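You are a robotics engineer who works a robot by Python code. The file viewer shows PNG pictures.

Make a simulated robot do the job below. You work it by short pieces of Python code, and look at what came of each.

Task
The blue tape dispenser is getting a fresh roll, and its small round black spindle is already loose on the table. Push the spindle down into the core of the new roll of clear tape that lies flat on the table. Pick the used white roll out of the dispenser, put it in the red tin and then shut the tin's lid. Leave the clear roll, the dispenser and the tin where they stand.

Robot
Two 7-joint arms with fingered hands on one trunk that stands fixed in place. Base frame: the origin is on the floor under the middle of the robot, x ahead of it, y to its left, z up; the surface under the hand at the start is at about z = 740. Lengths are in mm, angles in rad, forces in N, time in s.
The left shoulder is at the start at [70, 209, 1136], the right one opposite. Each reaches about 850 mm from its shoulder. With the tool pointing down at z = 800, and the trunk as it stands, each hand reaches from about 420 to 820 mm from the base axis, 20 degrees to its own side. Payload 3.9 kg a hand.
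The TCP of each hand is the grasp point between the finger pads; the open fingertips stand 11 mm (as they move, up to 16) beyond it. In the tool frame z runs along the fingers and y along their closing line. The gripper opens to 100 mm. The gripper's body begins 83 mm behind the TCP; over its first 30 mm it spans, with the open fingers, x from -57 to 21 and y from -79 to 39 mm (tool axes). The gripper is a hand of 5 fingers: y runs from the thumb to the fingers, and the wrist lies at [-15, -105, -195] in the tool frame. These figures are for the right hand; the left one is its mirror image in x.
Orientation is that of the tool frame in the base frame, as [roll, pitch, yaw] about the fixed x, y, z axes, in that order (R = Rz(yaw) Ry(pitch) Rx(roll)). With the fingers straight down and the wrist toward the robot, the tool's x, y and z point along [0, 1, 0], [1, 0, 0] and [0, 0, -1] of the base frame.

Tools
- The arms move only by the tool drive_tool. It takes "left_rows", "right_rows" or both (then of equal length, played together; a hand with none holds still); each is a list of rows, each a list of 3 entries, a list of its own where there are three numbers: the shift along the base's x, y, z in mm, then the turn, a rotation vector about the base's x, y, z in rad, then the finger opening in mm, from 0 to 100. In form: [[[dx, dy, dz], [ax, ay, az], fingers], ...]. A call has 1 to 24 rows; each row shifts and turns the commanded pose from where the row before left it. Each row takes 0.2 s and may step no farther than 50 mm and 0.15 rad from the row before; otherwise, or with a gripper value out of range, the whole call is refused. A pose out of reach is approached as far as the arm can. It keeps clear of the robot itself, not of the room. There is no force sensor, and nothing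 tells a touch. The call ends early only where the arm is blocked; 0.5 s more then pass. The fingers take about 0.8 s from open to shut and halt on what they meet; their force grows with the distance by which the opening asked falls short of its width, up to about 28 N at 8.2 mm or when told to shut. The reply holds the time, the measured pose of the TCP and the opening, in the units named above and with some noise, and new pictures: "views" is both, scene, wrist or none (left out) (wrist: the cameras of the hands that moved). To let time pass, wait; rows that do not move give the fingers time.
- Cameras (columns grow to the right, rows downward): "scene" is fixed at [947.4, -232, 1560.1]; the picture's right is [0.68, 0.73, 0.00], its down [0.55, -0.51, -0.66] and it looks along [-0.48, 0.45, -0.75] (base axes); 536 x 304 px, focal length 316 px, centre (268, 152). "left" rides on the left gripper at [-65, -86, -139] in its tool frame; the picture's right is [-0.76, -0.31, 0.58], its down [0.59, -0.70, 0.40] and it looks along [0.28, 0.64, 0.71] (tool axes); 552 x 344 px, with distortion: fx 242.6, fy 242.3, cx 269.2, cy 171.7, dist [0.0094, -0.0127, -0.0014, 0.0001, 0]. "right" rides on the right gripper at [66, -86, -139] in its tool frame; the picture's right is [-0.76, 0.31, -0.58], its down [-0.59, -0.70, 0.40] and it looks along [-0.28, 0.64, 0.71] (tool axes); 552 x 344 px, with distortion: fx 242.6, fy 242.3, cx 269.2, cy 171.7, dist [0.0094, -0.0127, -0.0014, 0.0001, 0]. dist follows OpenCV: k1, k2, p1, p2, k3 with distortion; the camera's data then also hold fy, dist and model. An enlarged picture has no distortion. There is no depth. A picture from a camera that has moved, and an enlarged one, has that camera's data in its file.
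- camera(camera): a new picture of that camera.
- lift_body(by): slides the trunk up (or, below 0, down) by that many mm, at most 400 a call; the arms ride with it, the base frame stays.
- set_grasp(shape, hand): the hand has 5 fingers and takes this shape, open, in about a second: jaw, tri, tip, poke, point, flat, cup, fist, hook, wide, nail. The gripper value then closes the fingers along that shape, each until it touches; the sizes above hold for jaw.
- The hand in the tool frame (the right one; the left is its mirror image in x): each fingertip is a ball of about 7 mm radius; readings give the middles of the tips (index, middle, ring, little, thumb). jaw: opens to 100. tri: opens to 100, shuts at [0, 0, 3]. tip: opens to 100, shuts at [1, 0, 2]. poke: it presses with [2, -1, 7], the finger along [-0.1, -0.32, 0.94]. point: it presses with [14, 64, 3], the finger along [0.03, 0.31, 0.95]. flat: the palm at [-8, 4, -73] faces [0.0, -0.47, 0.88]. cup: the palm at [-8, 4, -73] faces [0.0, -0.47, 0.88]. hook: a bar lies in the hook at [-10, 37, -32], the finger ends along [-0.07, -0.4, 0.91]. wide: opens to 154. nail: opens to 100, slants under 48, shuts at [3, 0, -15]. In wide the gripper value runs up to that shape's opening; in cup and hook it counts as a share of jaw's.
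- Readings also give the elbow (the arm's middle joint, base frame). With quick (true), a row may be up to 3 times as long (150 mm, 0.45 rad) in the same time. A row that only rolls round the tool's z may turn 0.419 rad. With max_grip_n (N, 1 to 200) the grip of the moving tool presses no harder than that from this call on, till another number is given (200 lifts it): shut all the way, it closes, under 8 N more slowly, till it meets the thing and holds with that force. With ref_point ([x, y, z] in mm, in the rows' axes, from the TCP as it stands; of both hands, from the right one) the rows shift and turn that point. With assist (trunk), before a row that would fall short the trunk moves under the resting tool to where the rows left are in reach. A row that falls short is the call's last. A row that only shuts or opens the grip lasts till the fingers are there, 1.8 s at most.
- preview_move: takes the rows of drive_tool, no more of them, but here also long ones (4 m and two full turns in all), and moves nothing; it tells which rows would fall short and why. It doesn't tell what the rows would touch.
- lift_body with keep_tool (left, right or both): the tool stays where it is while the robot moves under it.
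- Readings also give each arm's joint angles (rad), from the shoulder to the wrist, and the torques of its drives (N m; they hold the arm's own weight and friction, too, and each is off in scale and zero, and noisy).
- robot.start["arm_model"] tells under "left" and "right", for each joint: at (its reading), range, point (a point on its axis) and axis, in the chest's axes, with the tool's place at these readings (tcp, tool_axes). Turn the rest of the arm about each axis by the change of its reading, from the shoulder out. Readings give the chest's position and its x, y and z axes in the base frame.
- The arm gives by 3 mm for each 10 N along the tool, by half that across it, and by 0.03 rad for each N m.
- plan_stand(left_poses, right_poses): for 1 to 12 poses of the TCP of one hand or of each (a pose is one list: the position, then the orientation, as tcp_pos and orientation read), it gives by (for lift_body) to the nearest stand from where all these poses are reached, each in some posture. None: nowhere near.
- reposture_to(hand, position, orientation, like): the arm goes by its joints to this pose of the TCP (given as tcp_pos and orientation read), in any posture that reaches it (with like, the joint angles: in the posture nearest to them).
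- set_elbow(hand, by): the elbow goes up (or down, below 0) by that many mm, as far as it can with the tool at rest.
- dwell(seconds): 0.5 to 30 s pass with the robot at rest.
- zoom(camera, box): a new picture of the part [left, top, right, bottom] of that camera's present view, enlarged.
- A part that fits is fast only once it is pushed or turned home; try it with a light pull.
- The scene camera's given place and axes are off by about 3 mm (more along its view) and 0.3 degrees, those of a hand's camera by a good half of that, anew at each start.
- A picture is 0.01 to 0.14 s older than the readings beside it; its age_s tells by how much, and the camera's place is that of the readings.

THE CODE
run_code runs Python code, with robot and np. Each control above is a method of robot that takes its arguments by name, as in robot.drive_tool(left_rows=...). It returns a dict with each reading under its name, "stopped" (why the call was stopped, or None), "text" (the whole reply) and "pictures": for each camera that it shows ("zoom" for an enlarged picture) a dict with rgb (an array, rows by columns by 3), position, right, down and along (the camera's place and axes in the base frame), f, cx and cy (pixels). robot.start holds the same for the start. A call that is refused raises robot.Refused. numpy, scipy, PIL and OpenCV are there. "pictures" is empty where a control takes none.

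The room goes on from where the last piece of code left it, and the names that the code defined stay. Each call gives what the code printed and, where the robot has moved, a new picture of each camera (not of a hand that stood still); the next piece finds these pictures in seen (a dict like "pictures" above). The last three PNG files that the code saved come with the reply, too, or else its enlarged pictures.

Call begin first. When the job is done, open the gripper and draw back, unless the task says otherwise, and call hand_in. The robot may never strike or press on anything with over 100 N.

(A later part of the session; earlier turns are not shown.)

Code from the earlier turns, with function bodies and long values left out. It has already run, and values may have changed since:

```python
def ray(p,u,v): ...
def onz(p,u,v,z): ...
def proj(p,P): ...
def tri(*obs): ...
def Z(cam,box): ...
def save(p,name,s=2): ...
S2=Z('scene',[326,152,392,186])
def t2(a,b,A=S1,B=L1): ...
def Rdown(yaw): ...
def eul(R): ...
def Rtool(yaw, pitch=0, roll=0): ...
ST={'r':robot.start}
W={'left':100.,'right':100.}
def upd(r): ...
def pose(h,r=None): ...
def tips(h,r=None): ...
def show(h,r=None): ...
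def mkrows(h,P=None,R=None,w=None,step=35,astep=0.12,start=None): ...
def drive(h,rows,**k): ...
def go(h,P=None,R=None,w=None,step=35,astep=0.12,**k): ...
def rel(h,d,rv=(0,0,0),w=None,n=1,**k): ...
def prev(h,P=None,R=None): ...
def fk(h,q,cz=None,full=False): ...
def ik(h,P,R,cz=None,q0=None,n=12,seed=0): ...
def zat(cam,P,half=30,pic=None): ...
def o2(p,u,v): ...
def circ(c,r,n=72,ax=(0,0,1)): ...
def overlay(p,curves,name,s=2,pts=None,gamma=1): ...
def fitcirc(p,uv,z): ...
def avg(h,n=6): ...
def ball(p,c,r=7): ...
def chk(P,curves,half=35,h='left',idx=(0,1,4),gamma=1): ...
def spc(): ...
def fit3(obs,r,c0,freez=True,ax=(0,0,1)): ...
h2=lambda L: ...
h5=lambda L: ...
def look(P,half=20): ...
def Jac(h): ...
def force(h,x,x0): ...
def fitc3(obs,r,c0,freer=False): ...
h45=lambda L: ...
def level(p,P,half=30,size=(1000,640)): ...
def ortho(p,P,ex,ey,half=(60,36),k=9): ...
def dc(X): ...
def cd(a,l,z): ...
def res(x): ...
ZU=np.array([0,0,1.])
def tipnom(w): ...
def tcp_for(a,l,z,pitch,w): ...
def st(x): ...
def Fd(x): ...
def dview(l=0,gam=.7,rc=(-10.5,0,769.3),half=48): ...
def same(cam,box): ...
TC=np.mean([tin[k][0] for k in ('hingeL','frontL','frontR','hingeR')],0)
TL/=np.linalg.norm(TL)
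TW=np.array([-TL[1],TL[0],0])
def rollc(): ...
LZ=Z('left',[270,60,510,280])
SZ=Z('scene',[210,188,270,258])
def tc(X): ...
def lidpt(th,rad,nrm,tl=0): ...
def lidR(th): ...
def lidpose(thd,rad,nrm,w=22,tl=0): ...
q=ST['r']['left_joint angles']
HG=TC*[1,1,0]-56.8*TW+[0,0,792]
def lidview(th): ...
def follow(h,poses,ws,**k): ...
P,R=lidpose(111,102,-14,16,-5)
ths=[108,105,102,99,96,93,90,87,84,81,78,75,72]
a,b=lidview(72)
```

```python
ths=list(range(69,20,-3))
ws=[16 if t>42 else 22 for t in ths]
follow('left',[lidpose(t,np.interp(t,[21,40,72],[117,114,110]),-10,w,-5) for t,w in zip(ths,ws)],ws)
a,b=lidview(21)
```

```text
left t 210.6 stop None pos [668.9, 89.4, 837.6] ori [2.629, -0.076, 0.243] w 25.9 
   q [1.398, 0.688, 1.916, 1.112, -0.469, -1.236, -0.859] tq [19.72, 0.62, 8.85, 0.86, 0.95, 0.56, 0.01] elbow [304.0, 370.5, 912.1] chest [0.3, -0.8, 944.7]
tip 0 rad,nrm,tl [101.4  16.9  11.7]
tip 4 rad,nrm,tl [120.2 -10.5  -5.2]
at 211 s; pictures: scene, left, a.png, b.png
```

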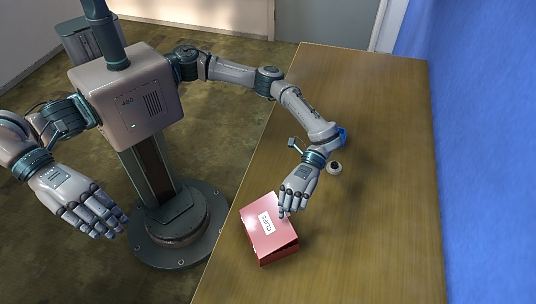

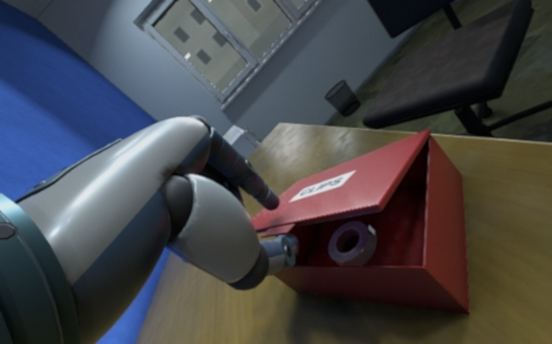

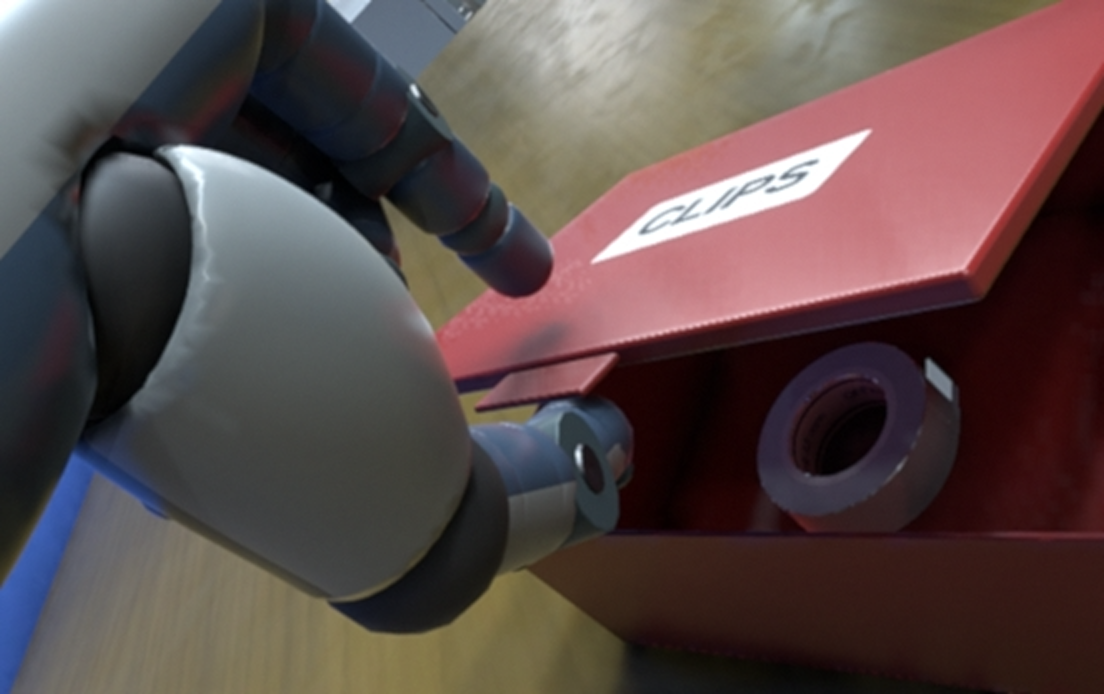

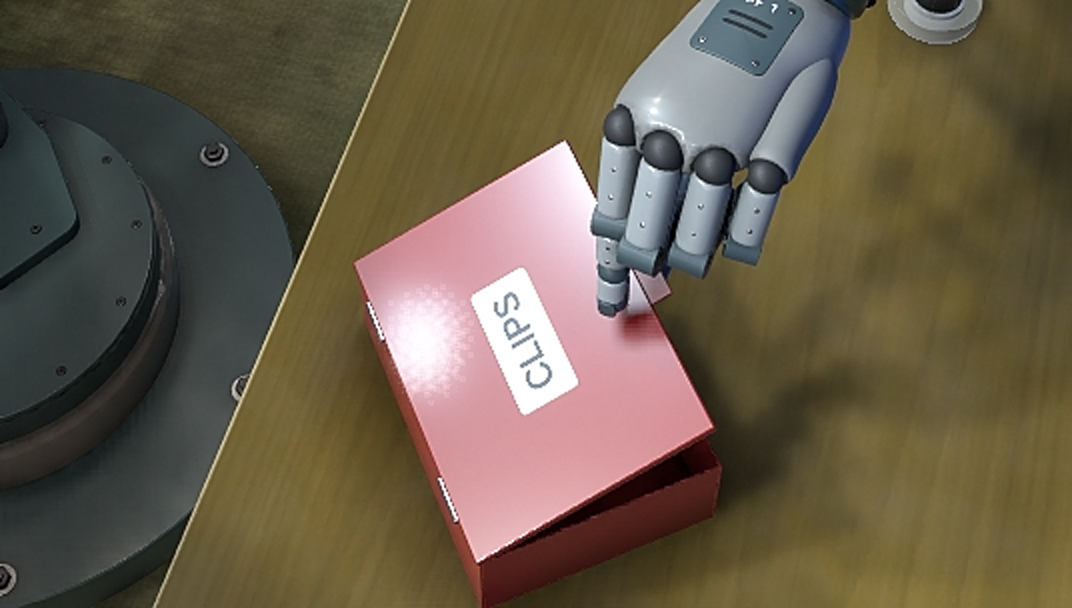

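```python
ths=[19,17,15,13,11,9,7.5,6,4.5,3,2,1,0]
follow('left',[lidpose(t,117.5,-10,22,-5) for t in ths],[22]*len(ths))
a,b=lidview(0)
```

```text
left t 213.6 stop None pos [671.1, 90.8, 794.7] ori [2.489, 0.007, 0.32] w 26.2 
   q [1.197, 0.707, 2.026, 1.127, -0.419, -1.119, -0.986] tq [19.03, 1.65, 8.39, 1.75, 0.87, 0.43, 0.1] elbow [294.5, 376.4, 877.5] chest [1.1, -0.3, 949.6]
tip 0 rad,nrm,tl [92.6 11.6 14.1]
tip 4 rad,nrm,tl [115.3 -11.6  -4.2]
at 214 s; pictures: scene, left, a.png, b.png
```

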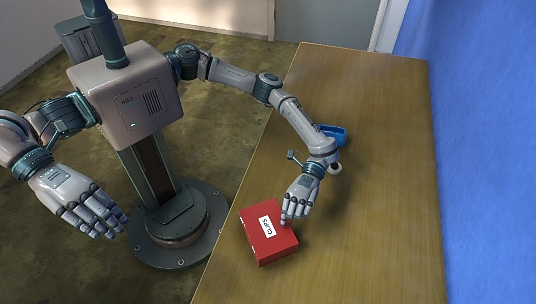

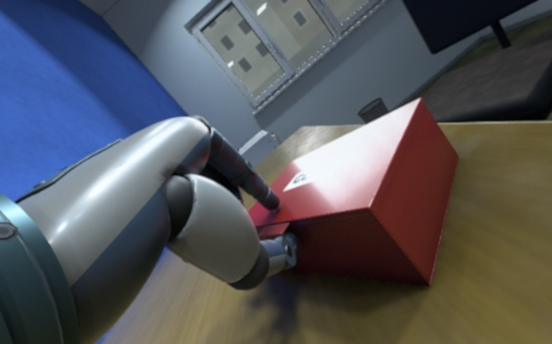

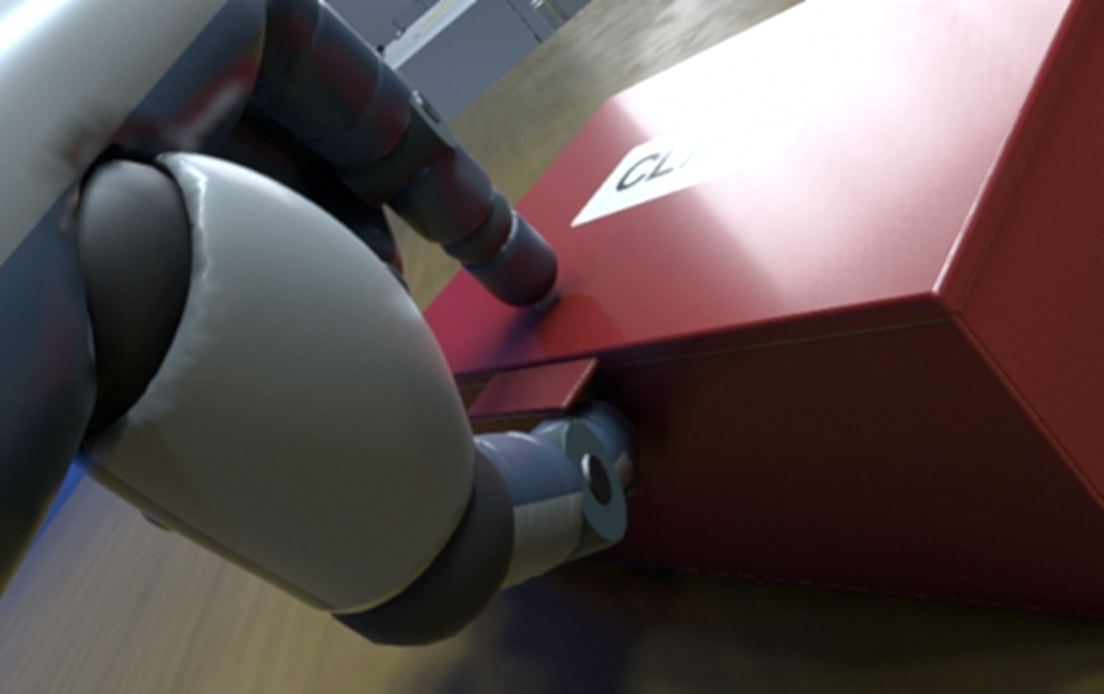

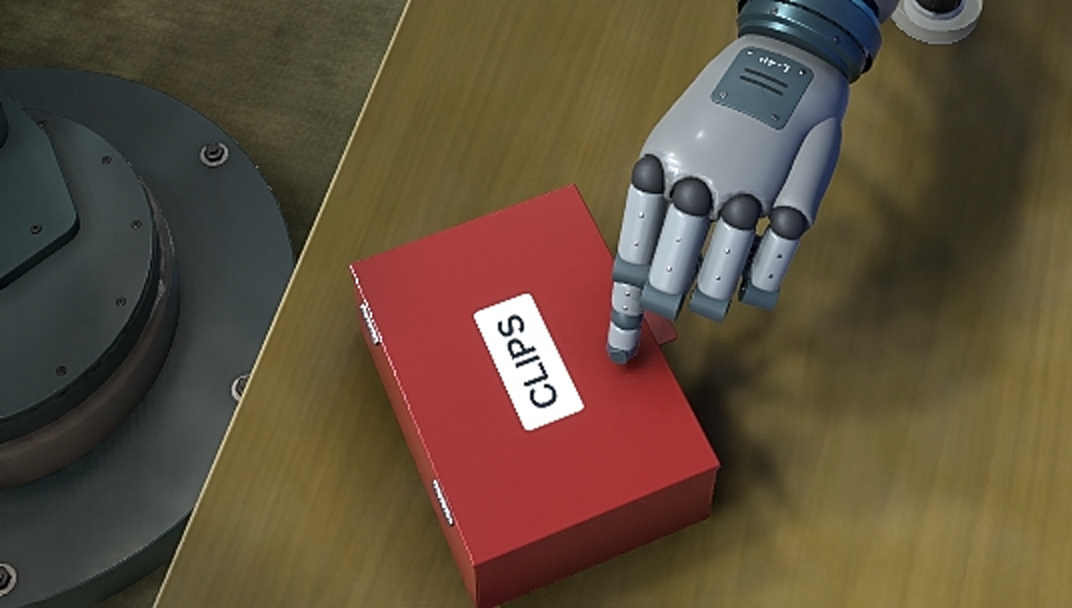

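```python
rel('left',8*TW,n=2);x0=avg('left',2)
for i in range(6):
    rel('left',[0,0,-1.5],n=1);x=avg('left',2);F=force('left',x,x0);print(i,tc(x['p']+x['R']@x['t'][0]),F)
    if F[2]>2.5: break
rel('left',[0,0,1.5*(i+1)],n=3)
rel('left',22*TW,n=4)
T=tips('left');print(tc(T[0]),tc(T[4]))
rel('left',10*TW-15*TL+[0,0,45],n=5);show('left')
a=zat('left',TC,90);b=zat('scene',TC+[0,0,0],100);save(a,'a.png');save(b,'b.png')
```

```text
0 [ 12.98   42.984 802.238] [-0.014 -0.019 -0.07 ]
1 [ 11.97   46.331 800.936] [-0.259  0.12   0.929]
2 [  8.882  47.114 799.472] [ 1.509 -1.661  5.16 ]
[  6.155  72.469 798.937] [ -6.325  90.06  780.995]
left t 223.8 stop None pos [671.3, 133.9, 839.4] ori [2.491, 0.005, 0.321] w 21.0 
   q [1.272, 0.764, 2.047, 1.098, -0.365, -1.25, -0.899] tq [19.55, 1.89, 8.76, 1.44, 1.04, 0.55, 0.05] elbow [289.7, 391.1, 894.1] chest [0.2, -0.1, 947.4]
at 224 s; pictures: scene, left, a.png, b.png
```

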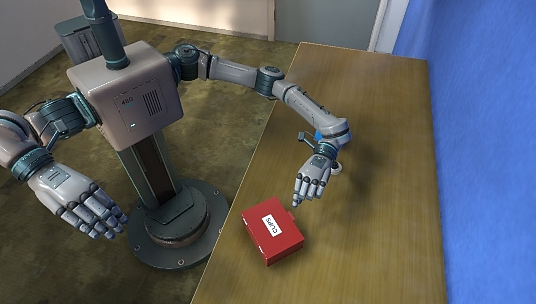

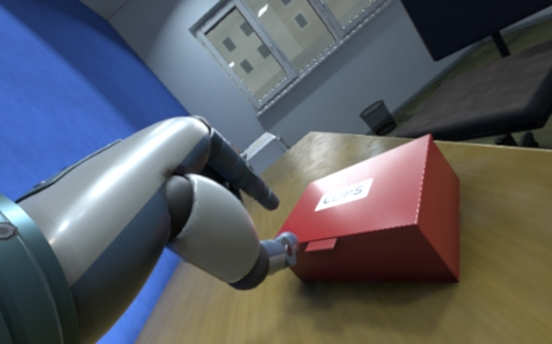

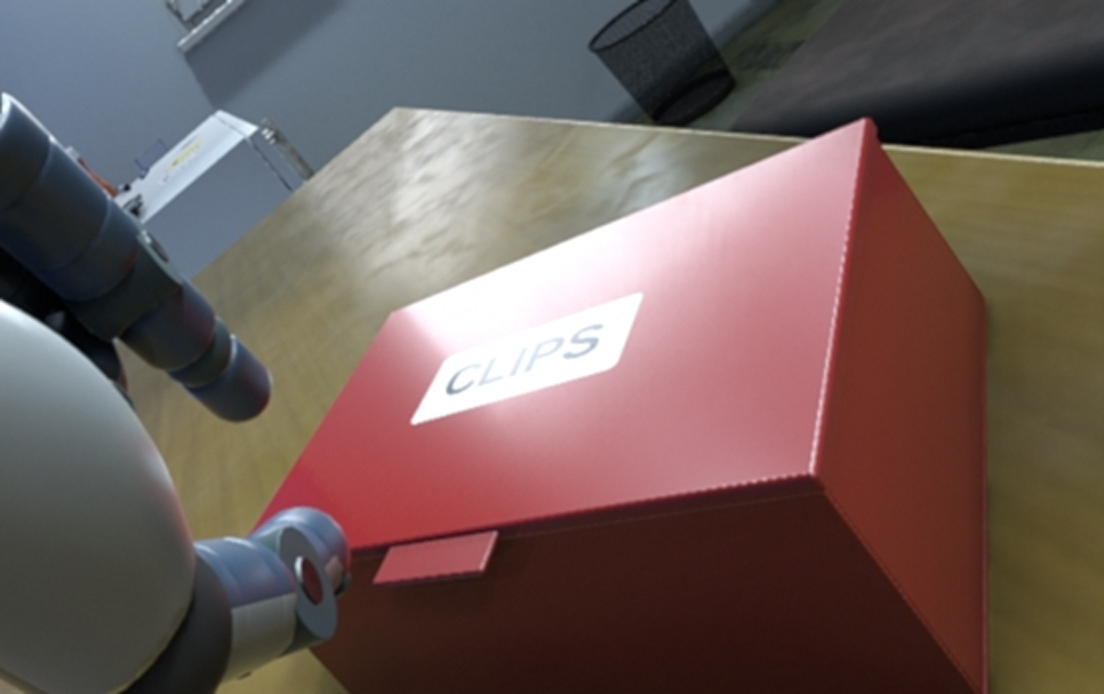

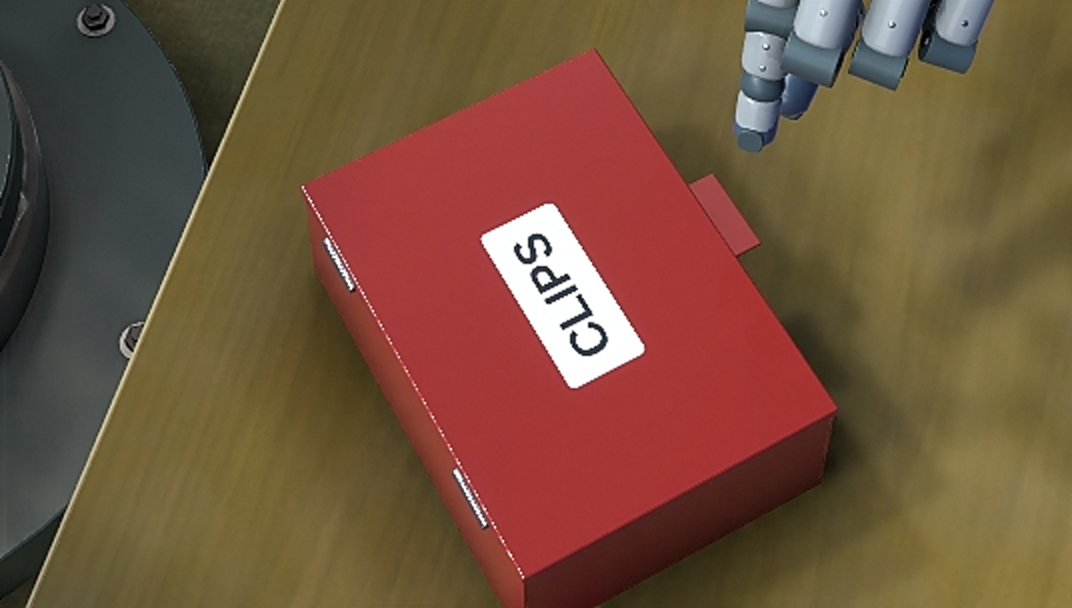

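```python
def tinpose(b,uv):
    X=np.array([tc(onz(*o2(b,u,v),794.)) for u,v in uv]);c=X.mean(0)
    d=(X[2]-X[1])+(X[3]-X[0]);print(X);print('centre',c,'turn deg',np.degrees(np.arctan2(d[1],d[0])));return X
X=tinpose(b,[(302,187),(596,49),(837,409),(524,578)])
```

```text
[[-67.309 -55.568 794.   ]
 [-79.272  55.299 794.   ]
 [ 70.521  71.294 794.   ]
 [ 82.645 -38.78  794.   ]]
centre [  1.646   8.061 794.   ] turn deg 6.241622715355538
at 224 s; pictures: none, as the robot has not moved
```

```python
rel('left',[0,0,25],n=2)
r=upd(robot.set_grasp(shape='poke',hand='left'));W['left']=0
drive('left',[[[0,0,0],[0,0,0],0]]*3)
Rk=Rtool(-1.15,.65);tipo=np.array(ST['r']['left_fingertips'][0]);print(tipo)
def tpt(a,b,z): return TC*[1,1,0]+a*TL+b*TW+[0,0,z]
prev('left',tpt(50,92,772)-Rk@tipo,Rk)
go('left',tpt(50,95,840)-Rk@tipo,Rk,step=20)
go('left',tpt(50,92,772)-Rk@tipo,Rk,step=12)
print([tc(t) for t in tips('left')])
a=zat('left',tpt(50,80,775),70);b=zat('scene',TC+[0,0,0],100);save(a,'a.png');save(b,'b.png')
```

```text
[-3.1  1.2  0. ]
every row is in reach
left fingertips at the last pose, as now bent (base frame): [[730.0, 116.0, 772.0], [729.0, 148.0, 789.0], [739.0, 163.0, 793.0], [746.0, 171.0, 799.0], [715.0, 140.0, 800.0]]
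left t 228.5 stop None pos [733.3, 122.2, 838.1] ori [2.488, -0.001, 0.423] w 0.0 
   q [1.372, 0.552, 1.997, 0.761, -0.384, -1.232, -0.956] tq [20.48, 1.67, 6.89, 1.88, 0.89, 0.58, 0.07] elbow [329.9, 336.3, 907.8] chest [0.3, -0.1, 947.4]
left t 230.0 stop None pos [732.0, 119.2, 770.6] ori [2.488, 0.0, 0.424] w 0.0 
   q [1.246, 0.506, 2.059, 0.703, -0.403, -1.216, -1.084] tq [21.48, 1.22, 6.59, 2.43, 1.0, 0.37, 0.05] elbow [322.7, 324.8, 878.4] chest [-0.4, -0.7, 949.9]
[array([ 49.733,  93.314, 771.33 ]), array([ 37.849, 123.07 , 789.512]), array([ 41.968, 139.557, 793.683]), array([ 46.552, 149.869, 799.082]), array([ 28.508, 110.606, 800.117])]
at 230 s; pictures: scene, left, a.png, b.png
```

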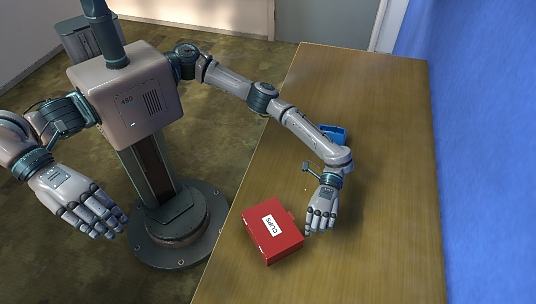

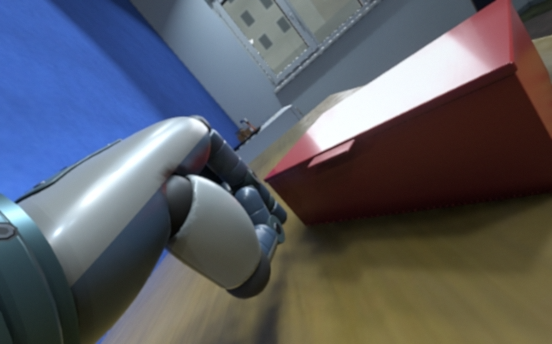

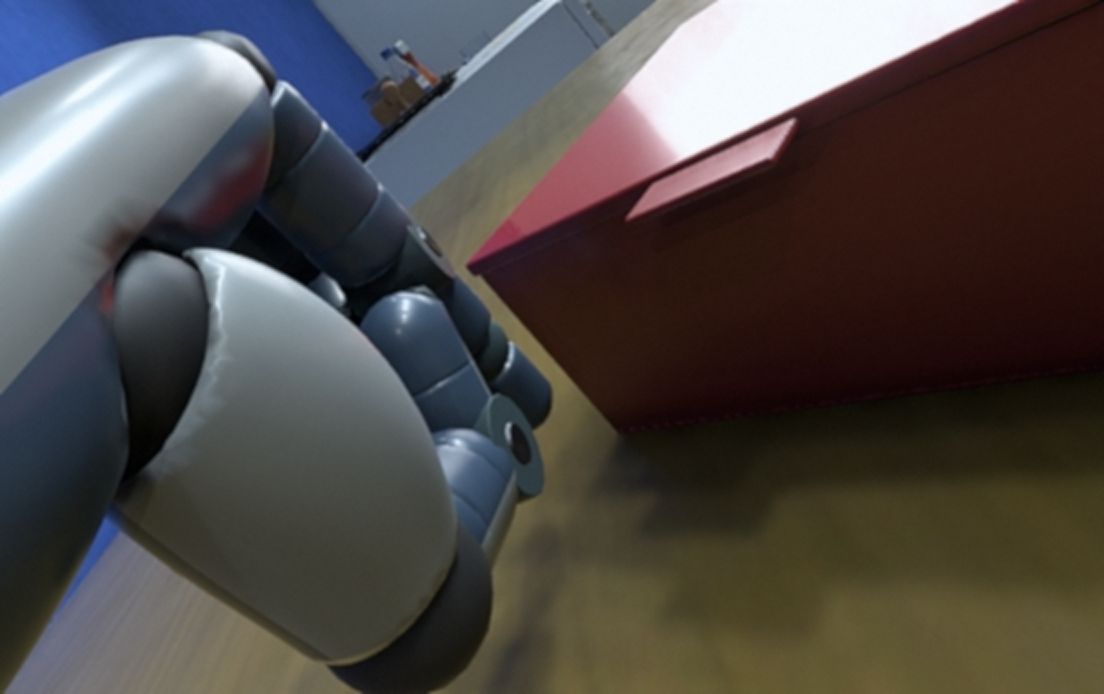

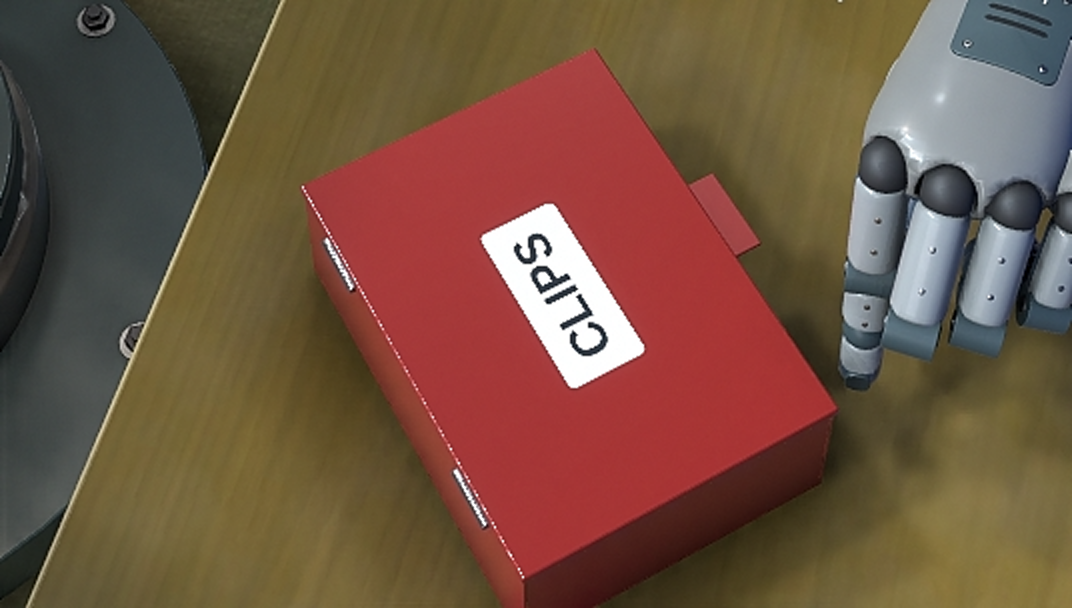

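```python
p=pose('left')[0];prev('left',p-31*TW,Rk)
rel('left',-15*TW,n=3);rel('left',-12*TW,n=6);show('left');print(tc(tips('left')[0]))
b=zat('scene',TC+[0,0,0],100);save(b,'b.png')
```

```text
every row is in reach
left fingertips at the last pose, as now bent (base frame): [[719.0, 86.0, 773.0], [718.0, 118.0, 791.0], [728.0, 132.0, 795.0], [735.0, 140.0, 801.0], [705.0, 110.0, 801.0]]
left t 232.5 stop None pos [722.5, 92.6, 770.4] ori [2.491, 0.0, 0.421] w 0.0 
   q [1.225, 0.541, 2.025, 0.843, -0.44, -1.101, -1.068] tq [20.13, 1.13, 7.16, 2.56, 0.87, 0.49, 0.05] elbow [317.6, 334.8, 875.0] chest [-0.5, -0.7, 949.9]
[ 50.844  64.8   772.092]
at 232 s; pictures: scene, left, b.png
```

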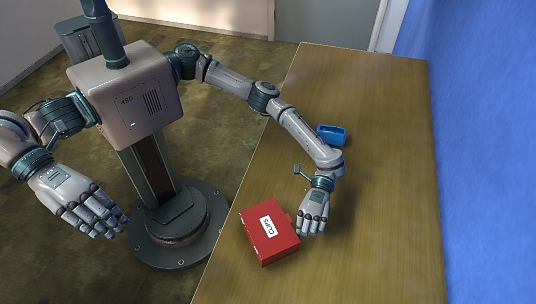

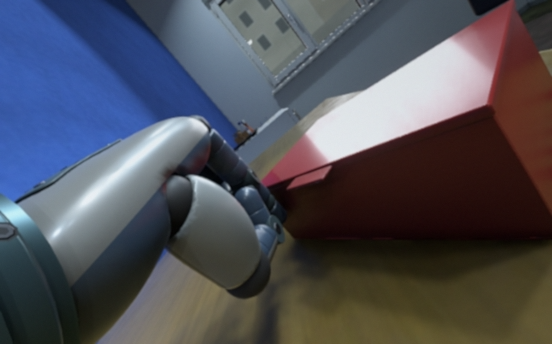

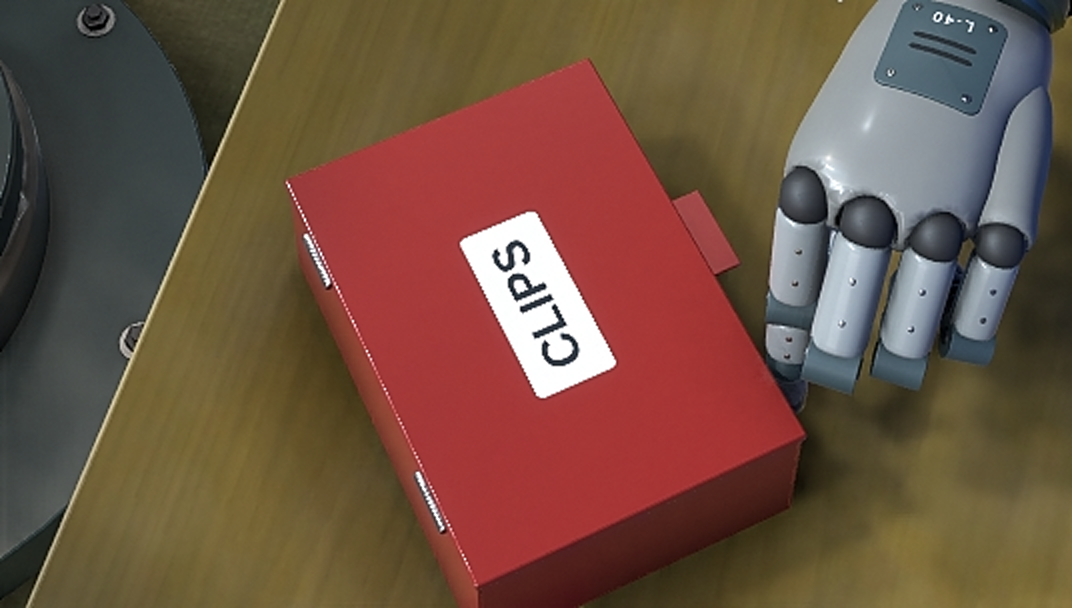

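```python
X=tinpose(b,[(286,182),(589,58),(805,436),(479,586)])
rel('left',-2.5*TW,n=2);rel('left',30*TW,n=4);rel('left',[0,0,80],n=5);show('left')
b=zat('scene',TC+[0,0,0],100);save(b,'b.png')
a=zat('left',TC,90);save(a,'a.png')
```

```text
[[-71.116 -59.811 794.   ]
 [-76.858  51.633 794.   ]
 [ 74.666  58.159 794.   ]
 [ 79.749 -51.997 794.   ]]
centre [  1.611  -0.504 794.   ] turn deg 2.715124861586197
left t 235.6 stop None pos [732.9, 118.2, 851.5] ori [2.489, 0.001, 0.422] w 0.0 
   q [1.374, 0.548, 2.03, 0.775, -0.426, -1.234, -0.92] tq [21.33, 0.71, 6.99, 1.88, 1.0, 0.58, 0.08] elbow [326.6, 335.3, 913.8] chest [-0.6, -0.7, 950.4]
at 236 s; pictures: scene, left, b.png, a.png
```

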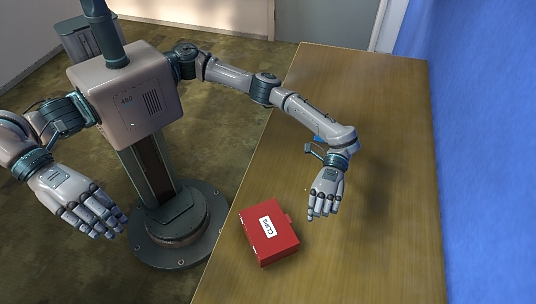

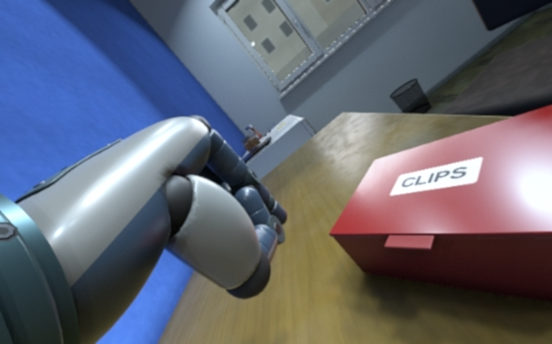

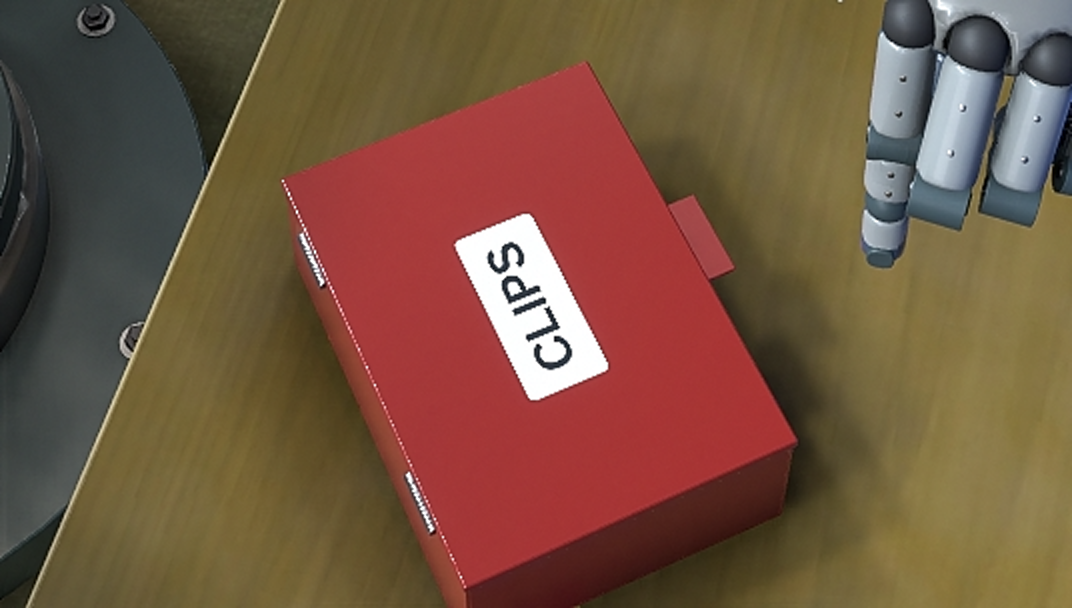

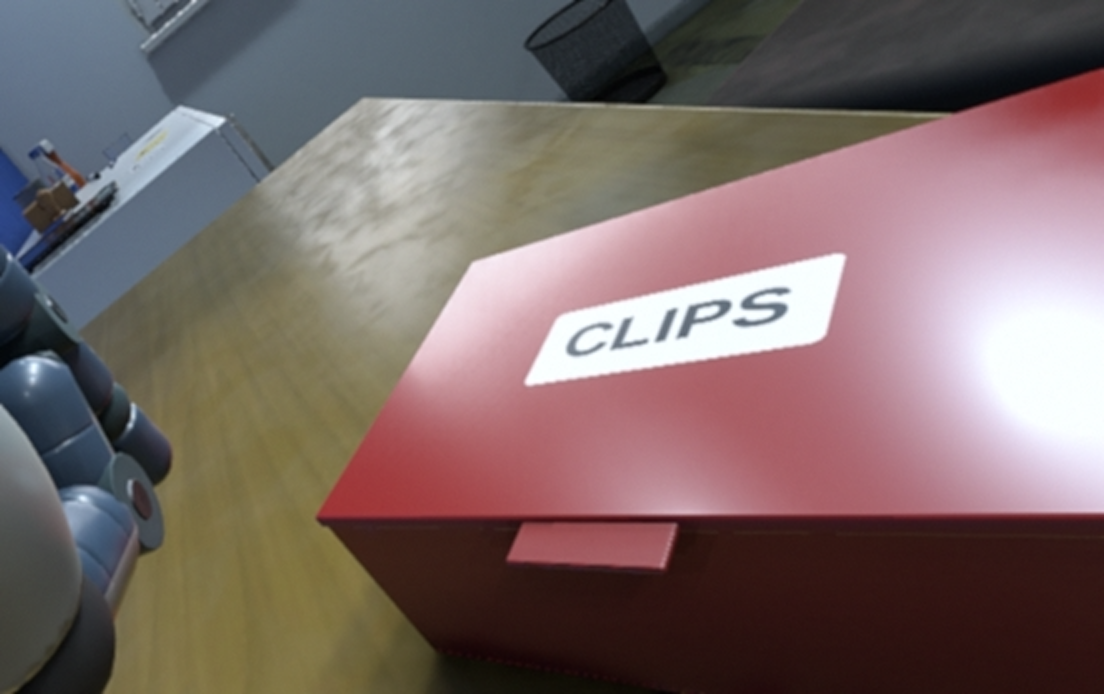

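```python
X=tinpose(b,[(282,180),(586,62),(797,443),(466,588)])
go('left',[690,170,900],Rtool(-.8,.45),step=25)
prev('left',[560,325,850],Rtool(.5,.4))
go('left',[560,325,850],Rtool(.5,.4),step=25)
go('left',[560,325,800],Rtool(.5,.4),step=15)
V5=zat('left',[623,362,755],30);overlay(level(V5,[623,362,755],30),[],'a.png',s=1,gamma=.7)
b=zat('scene',[623,362,755],20);bl=level(b,[622,362,755],30);overlay(bl,[],'b.png',s=1,gamma=.7)
S5=Z('scene',[306,118,356,152]);save(S5,'c.png')
```

```text
[[-72.336 -60.781 794.   ]
 [-75.774  50.045 794.   ]
 [ 75.767  54.868 794.   ]
 [ 78.828 -55.77  794.   ]]
centre [  1.621  -2.91  794.   ] turn deg 1.8607380702766918
left t 236.9 stop None pos [688.3, 168.9, 899.4] ori [2.69, 0.003, 0.766] w 0.0 
   q [1.607, 0.935, 1.747, 1.377, -0.883, -0.894, -0.284] tq [17.7, -0.58, 9.87, -0.59, 0.5, 0.75, 0.01] elbow [265.5, 424.9, 960.5] chest [0.1, 0.1, 948.4]
every row is in reach
left fingertips at the last pose, as now bent (base frame): [[563.0, 323.0, 851.0], [537.0, 323.0, 876.0], [522.0, 332.0, 882.0], [515.0, 339.0, 889.0], [548.0, 312.0, 886.0]]
left t 239.5 stop None pos [560.6, 327.1, 850.7] ori [2.741, -0.001, 2.073] w 0.0 
   q [1.855, 1.368, 1.415, 2.201, -1.965, -1.677, 1.901] tq [11.17, -2.33, 9.04, -1.63, -0.91, -0.33, 0.06] elbow [153.1, 488.0, 964.1] chest [0.5, 0.1, 944.0]
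left t 240.6 stop None pos [559.9, 322.8, 799.3] ori [2.745, -0.005, 2.069] w 0.0 
   q [1.784, 1.368, 1.33, 2.22, -2.115, -1.614, 1.979] tq [10.79, -1.69, 9.17, -0.67, -0.97, -0.39, 0.06] elbow [155.8, 488.2, 956.5] chest [0.8, 0.0, 944.0]
at 241 s; pictures: scene, left, a.png, b.png, c.png
```

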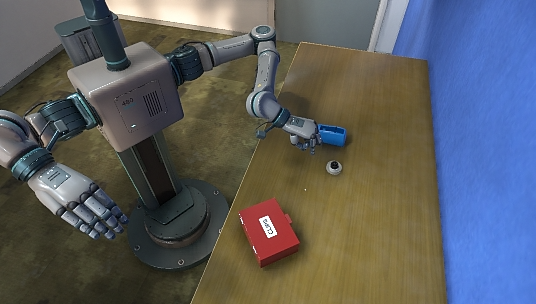

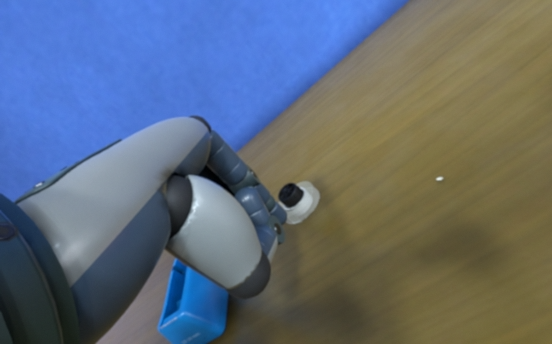

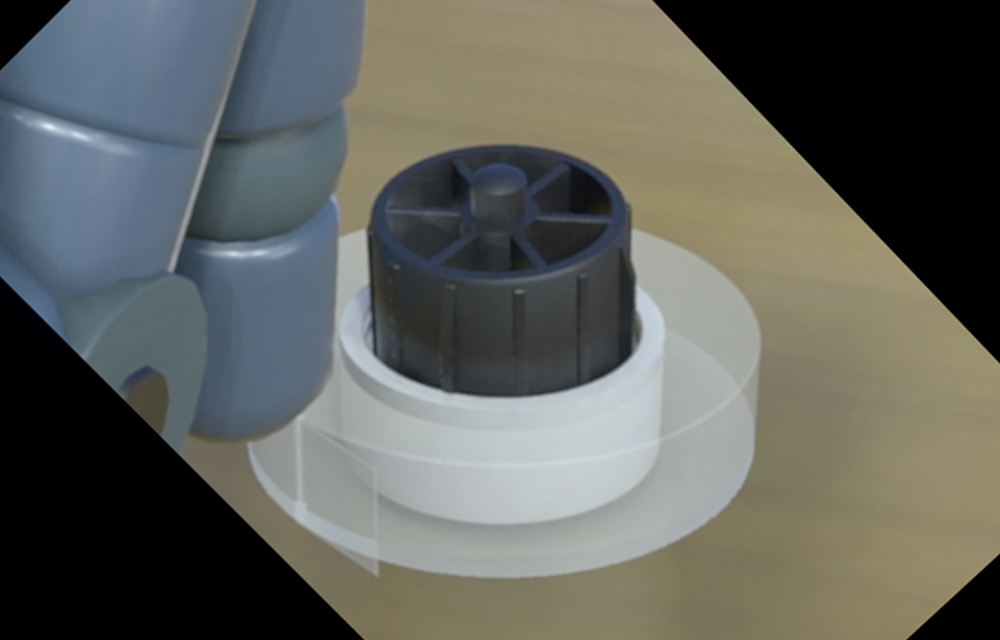

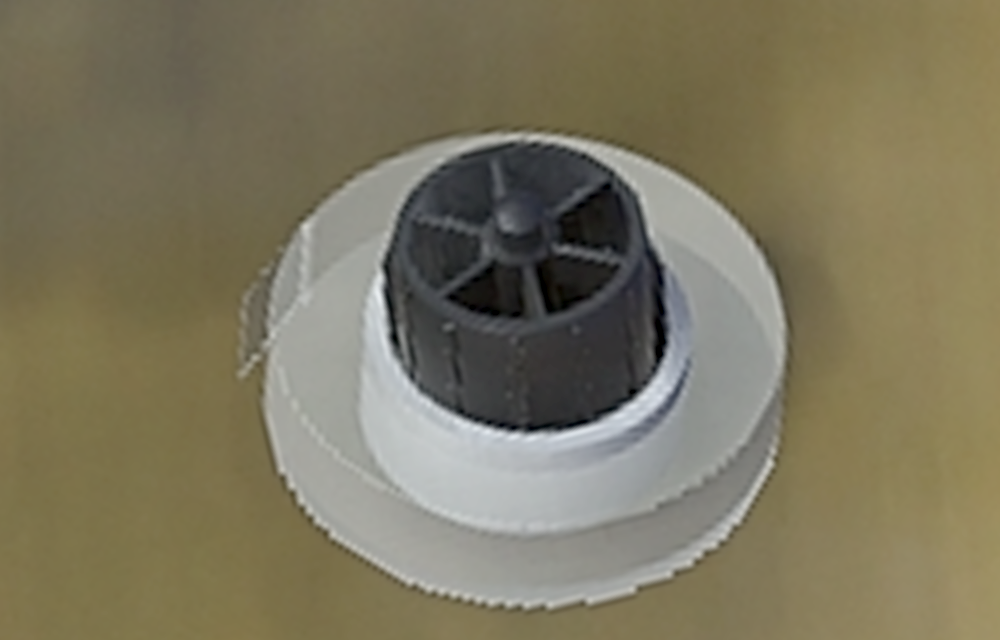

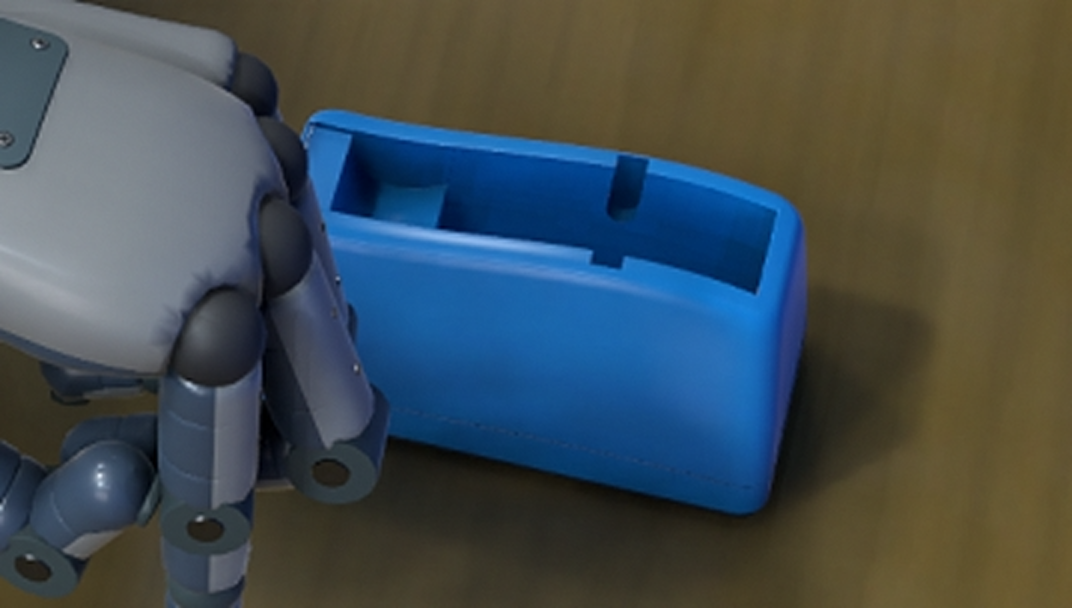

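```python
def corepos(bl,u,v): return onz(bl,u,v,752.5)
orig=onz(*o2(S2,166,277),752.5)
S6=Z('scene',[326,152,392,186]);save(S6,'c.png')
now=onz(bl,528,345,753);print(orig,now)
d=(orig-now)*[1,1,0];L=np.linalg.norm(d);u_=d/L;print(L,np.arctan2(d[1],d[0]))
Rk=Rtool(.5,.4);tipo=np.array(ST['r']['left_fingertips'][0])
st0=now*[1,1,0]-u_*42
go('left',st0+[0,0,785]-Rk@tipo,Rk,step=15)
go('left',st0+[0,0,751]-Rk@tipo,Rk,step=7);print(tips('left'))
rel('left',u_*(42-24-8.5),n=4)
rel('left',u_*5,n=4);print(tips('left')[0])
S7=Z('scene',[326,152,392,186]);save(S7,'b.png')
```

```text
[630.463 365.964 752.5  ] [624.968 362.05  753.   ]
6.746650645278027 0.6188703694155248
left t 241.6 stop None pos [588.1, 340.4, 784.5] ori [2.745, 0.005, 2.069] w 0.0 
   q [1.763, 1.328, 1.306, 2.098, -2.183, -1.492, 1.93] tq [11.34, -1.0, 9.48, -0.39, -1.01, -0.23, 0.04] elbow [168.0, 482.5, 954.8] chest [0.8, 0.1, 944.0]
left t 243.0 stop None pos [589.9, 340.6, 750.7] ori [2.743, 0.005, 2.071] w 0.0 
   q [1.712, 1.312, 1.253, 2.082, -2.283, -1.449, 1.993] tq [11.55, -1.15, 9.31, -0.49, -0.98, -0.28, 0.03] elbow [171.0, 480.7, 949.4] chest [0.8, 0.0, 944.0]
[[592.176 338.771 751.402]
 [565.287 337.891 776.166]
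 [551.715 347.033 782.365]
 [544.349 355.008 788.58 ]
 [576.977 326.786 785.916]]
[601.877 345.171 751.5  ]
at 245 s; pictures: scene, left, c.png, b.png
```

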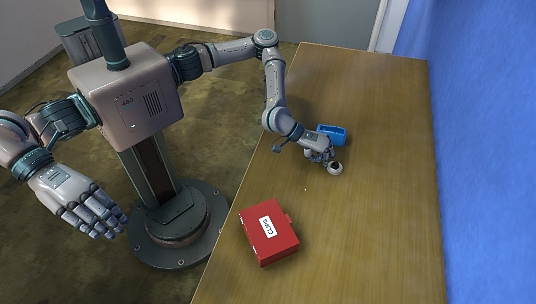

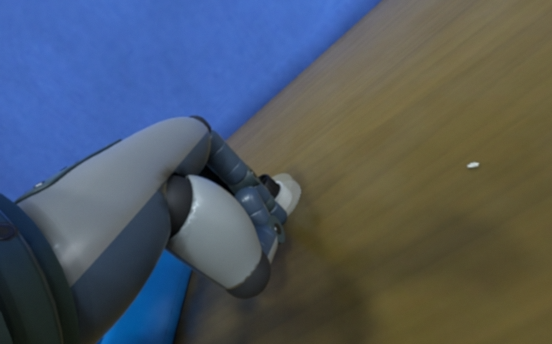

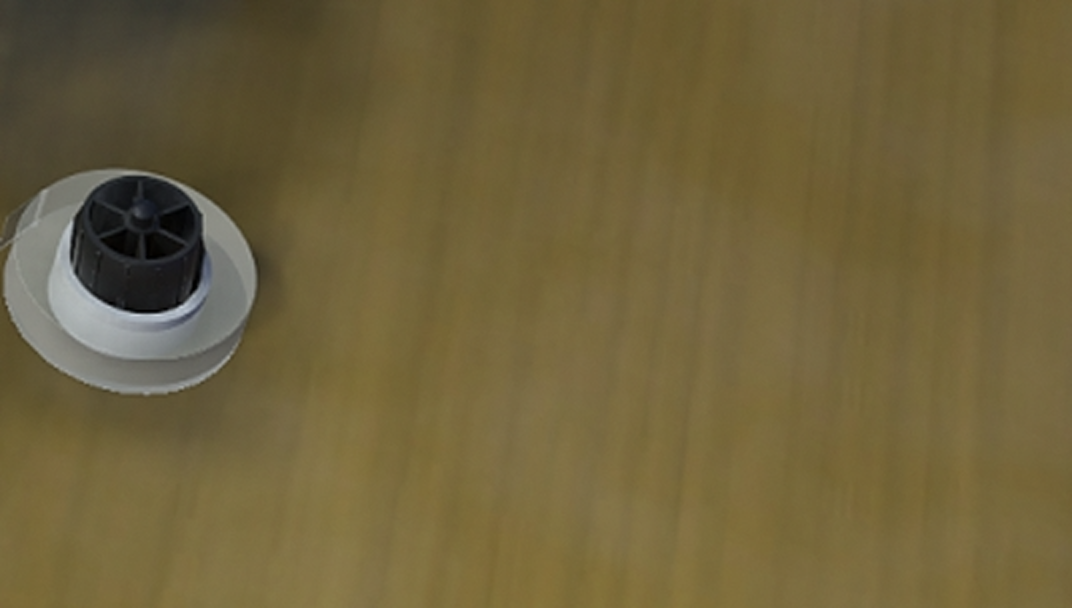

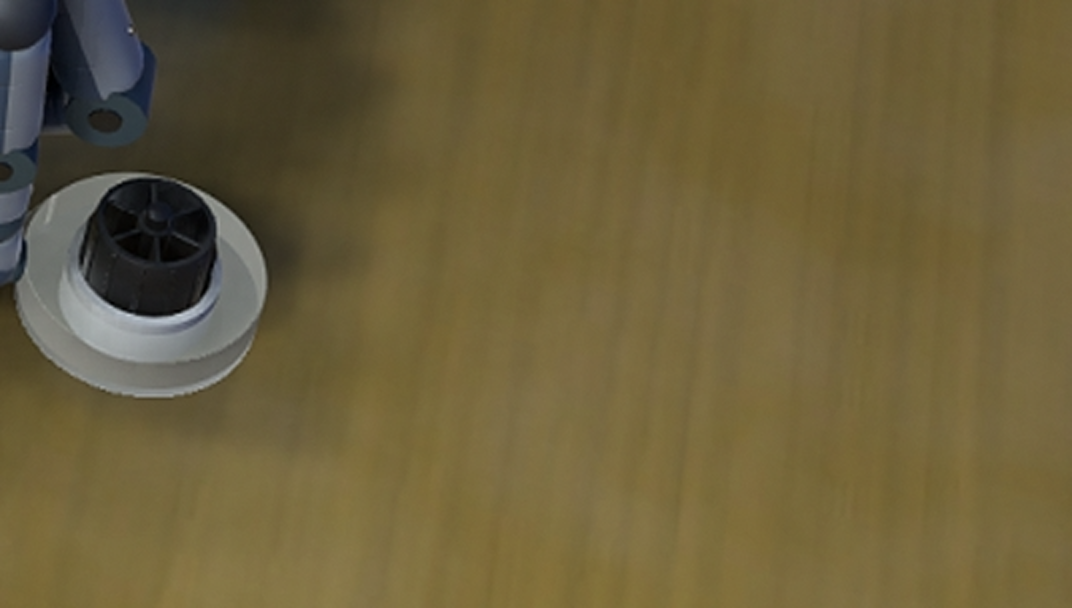

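```python
rel('left',u_*4.2,n=4)
rel('left',-u_*18,n=4);rel('left',-u_*20+[0,0,40],n=4)
go('left',[545,335,800],Rtool(.7,.45),step=15)
S7=Z('scene',[326,152,392,186]);save(S7,'c.png')
V5=zat('left',[630,366,755],30);overlay(level(V5,[630,366,755],30),[],'a.png',s=1,gamma=.7)
b=zat('scene',[630,366,755],20);bl=level(b,[630,366,755],30);overlay(bl,[],'b.png',s=1,gamma=.7)
```

```text
left t 249.6 stop None pos [545.2, 333.9, 800.0] ori [2.69, 0.0, 2.27] w 0.0 
   q [1.737, 1.311, 1.349, 2.236, -2.047, -1.923, 2.281] tq [10.56, -1.53, 8.85, -0.9, -0.94, -0.63, 0.07] elbow [170.5, 478.8, 951.1] chest [1.5, -0.3, 944.3]
at 250 s; pictures: scene, left, c.png, a.png, b.png
```

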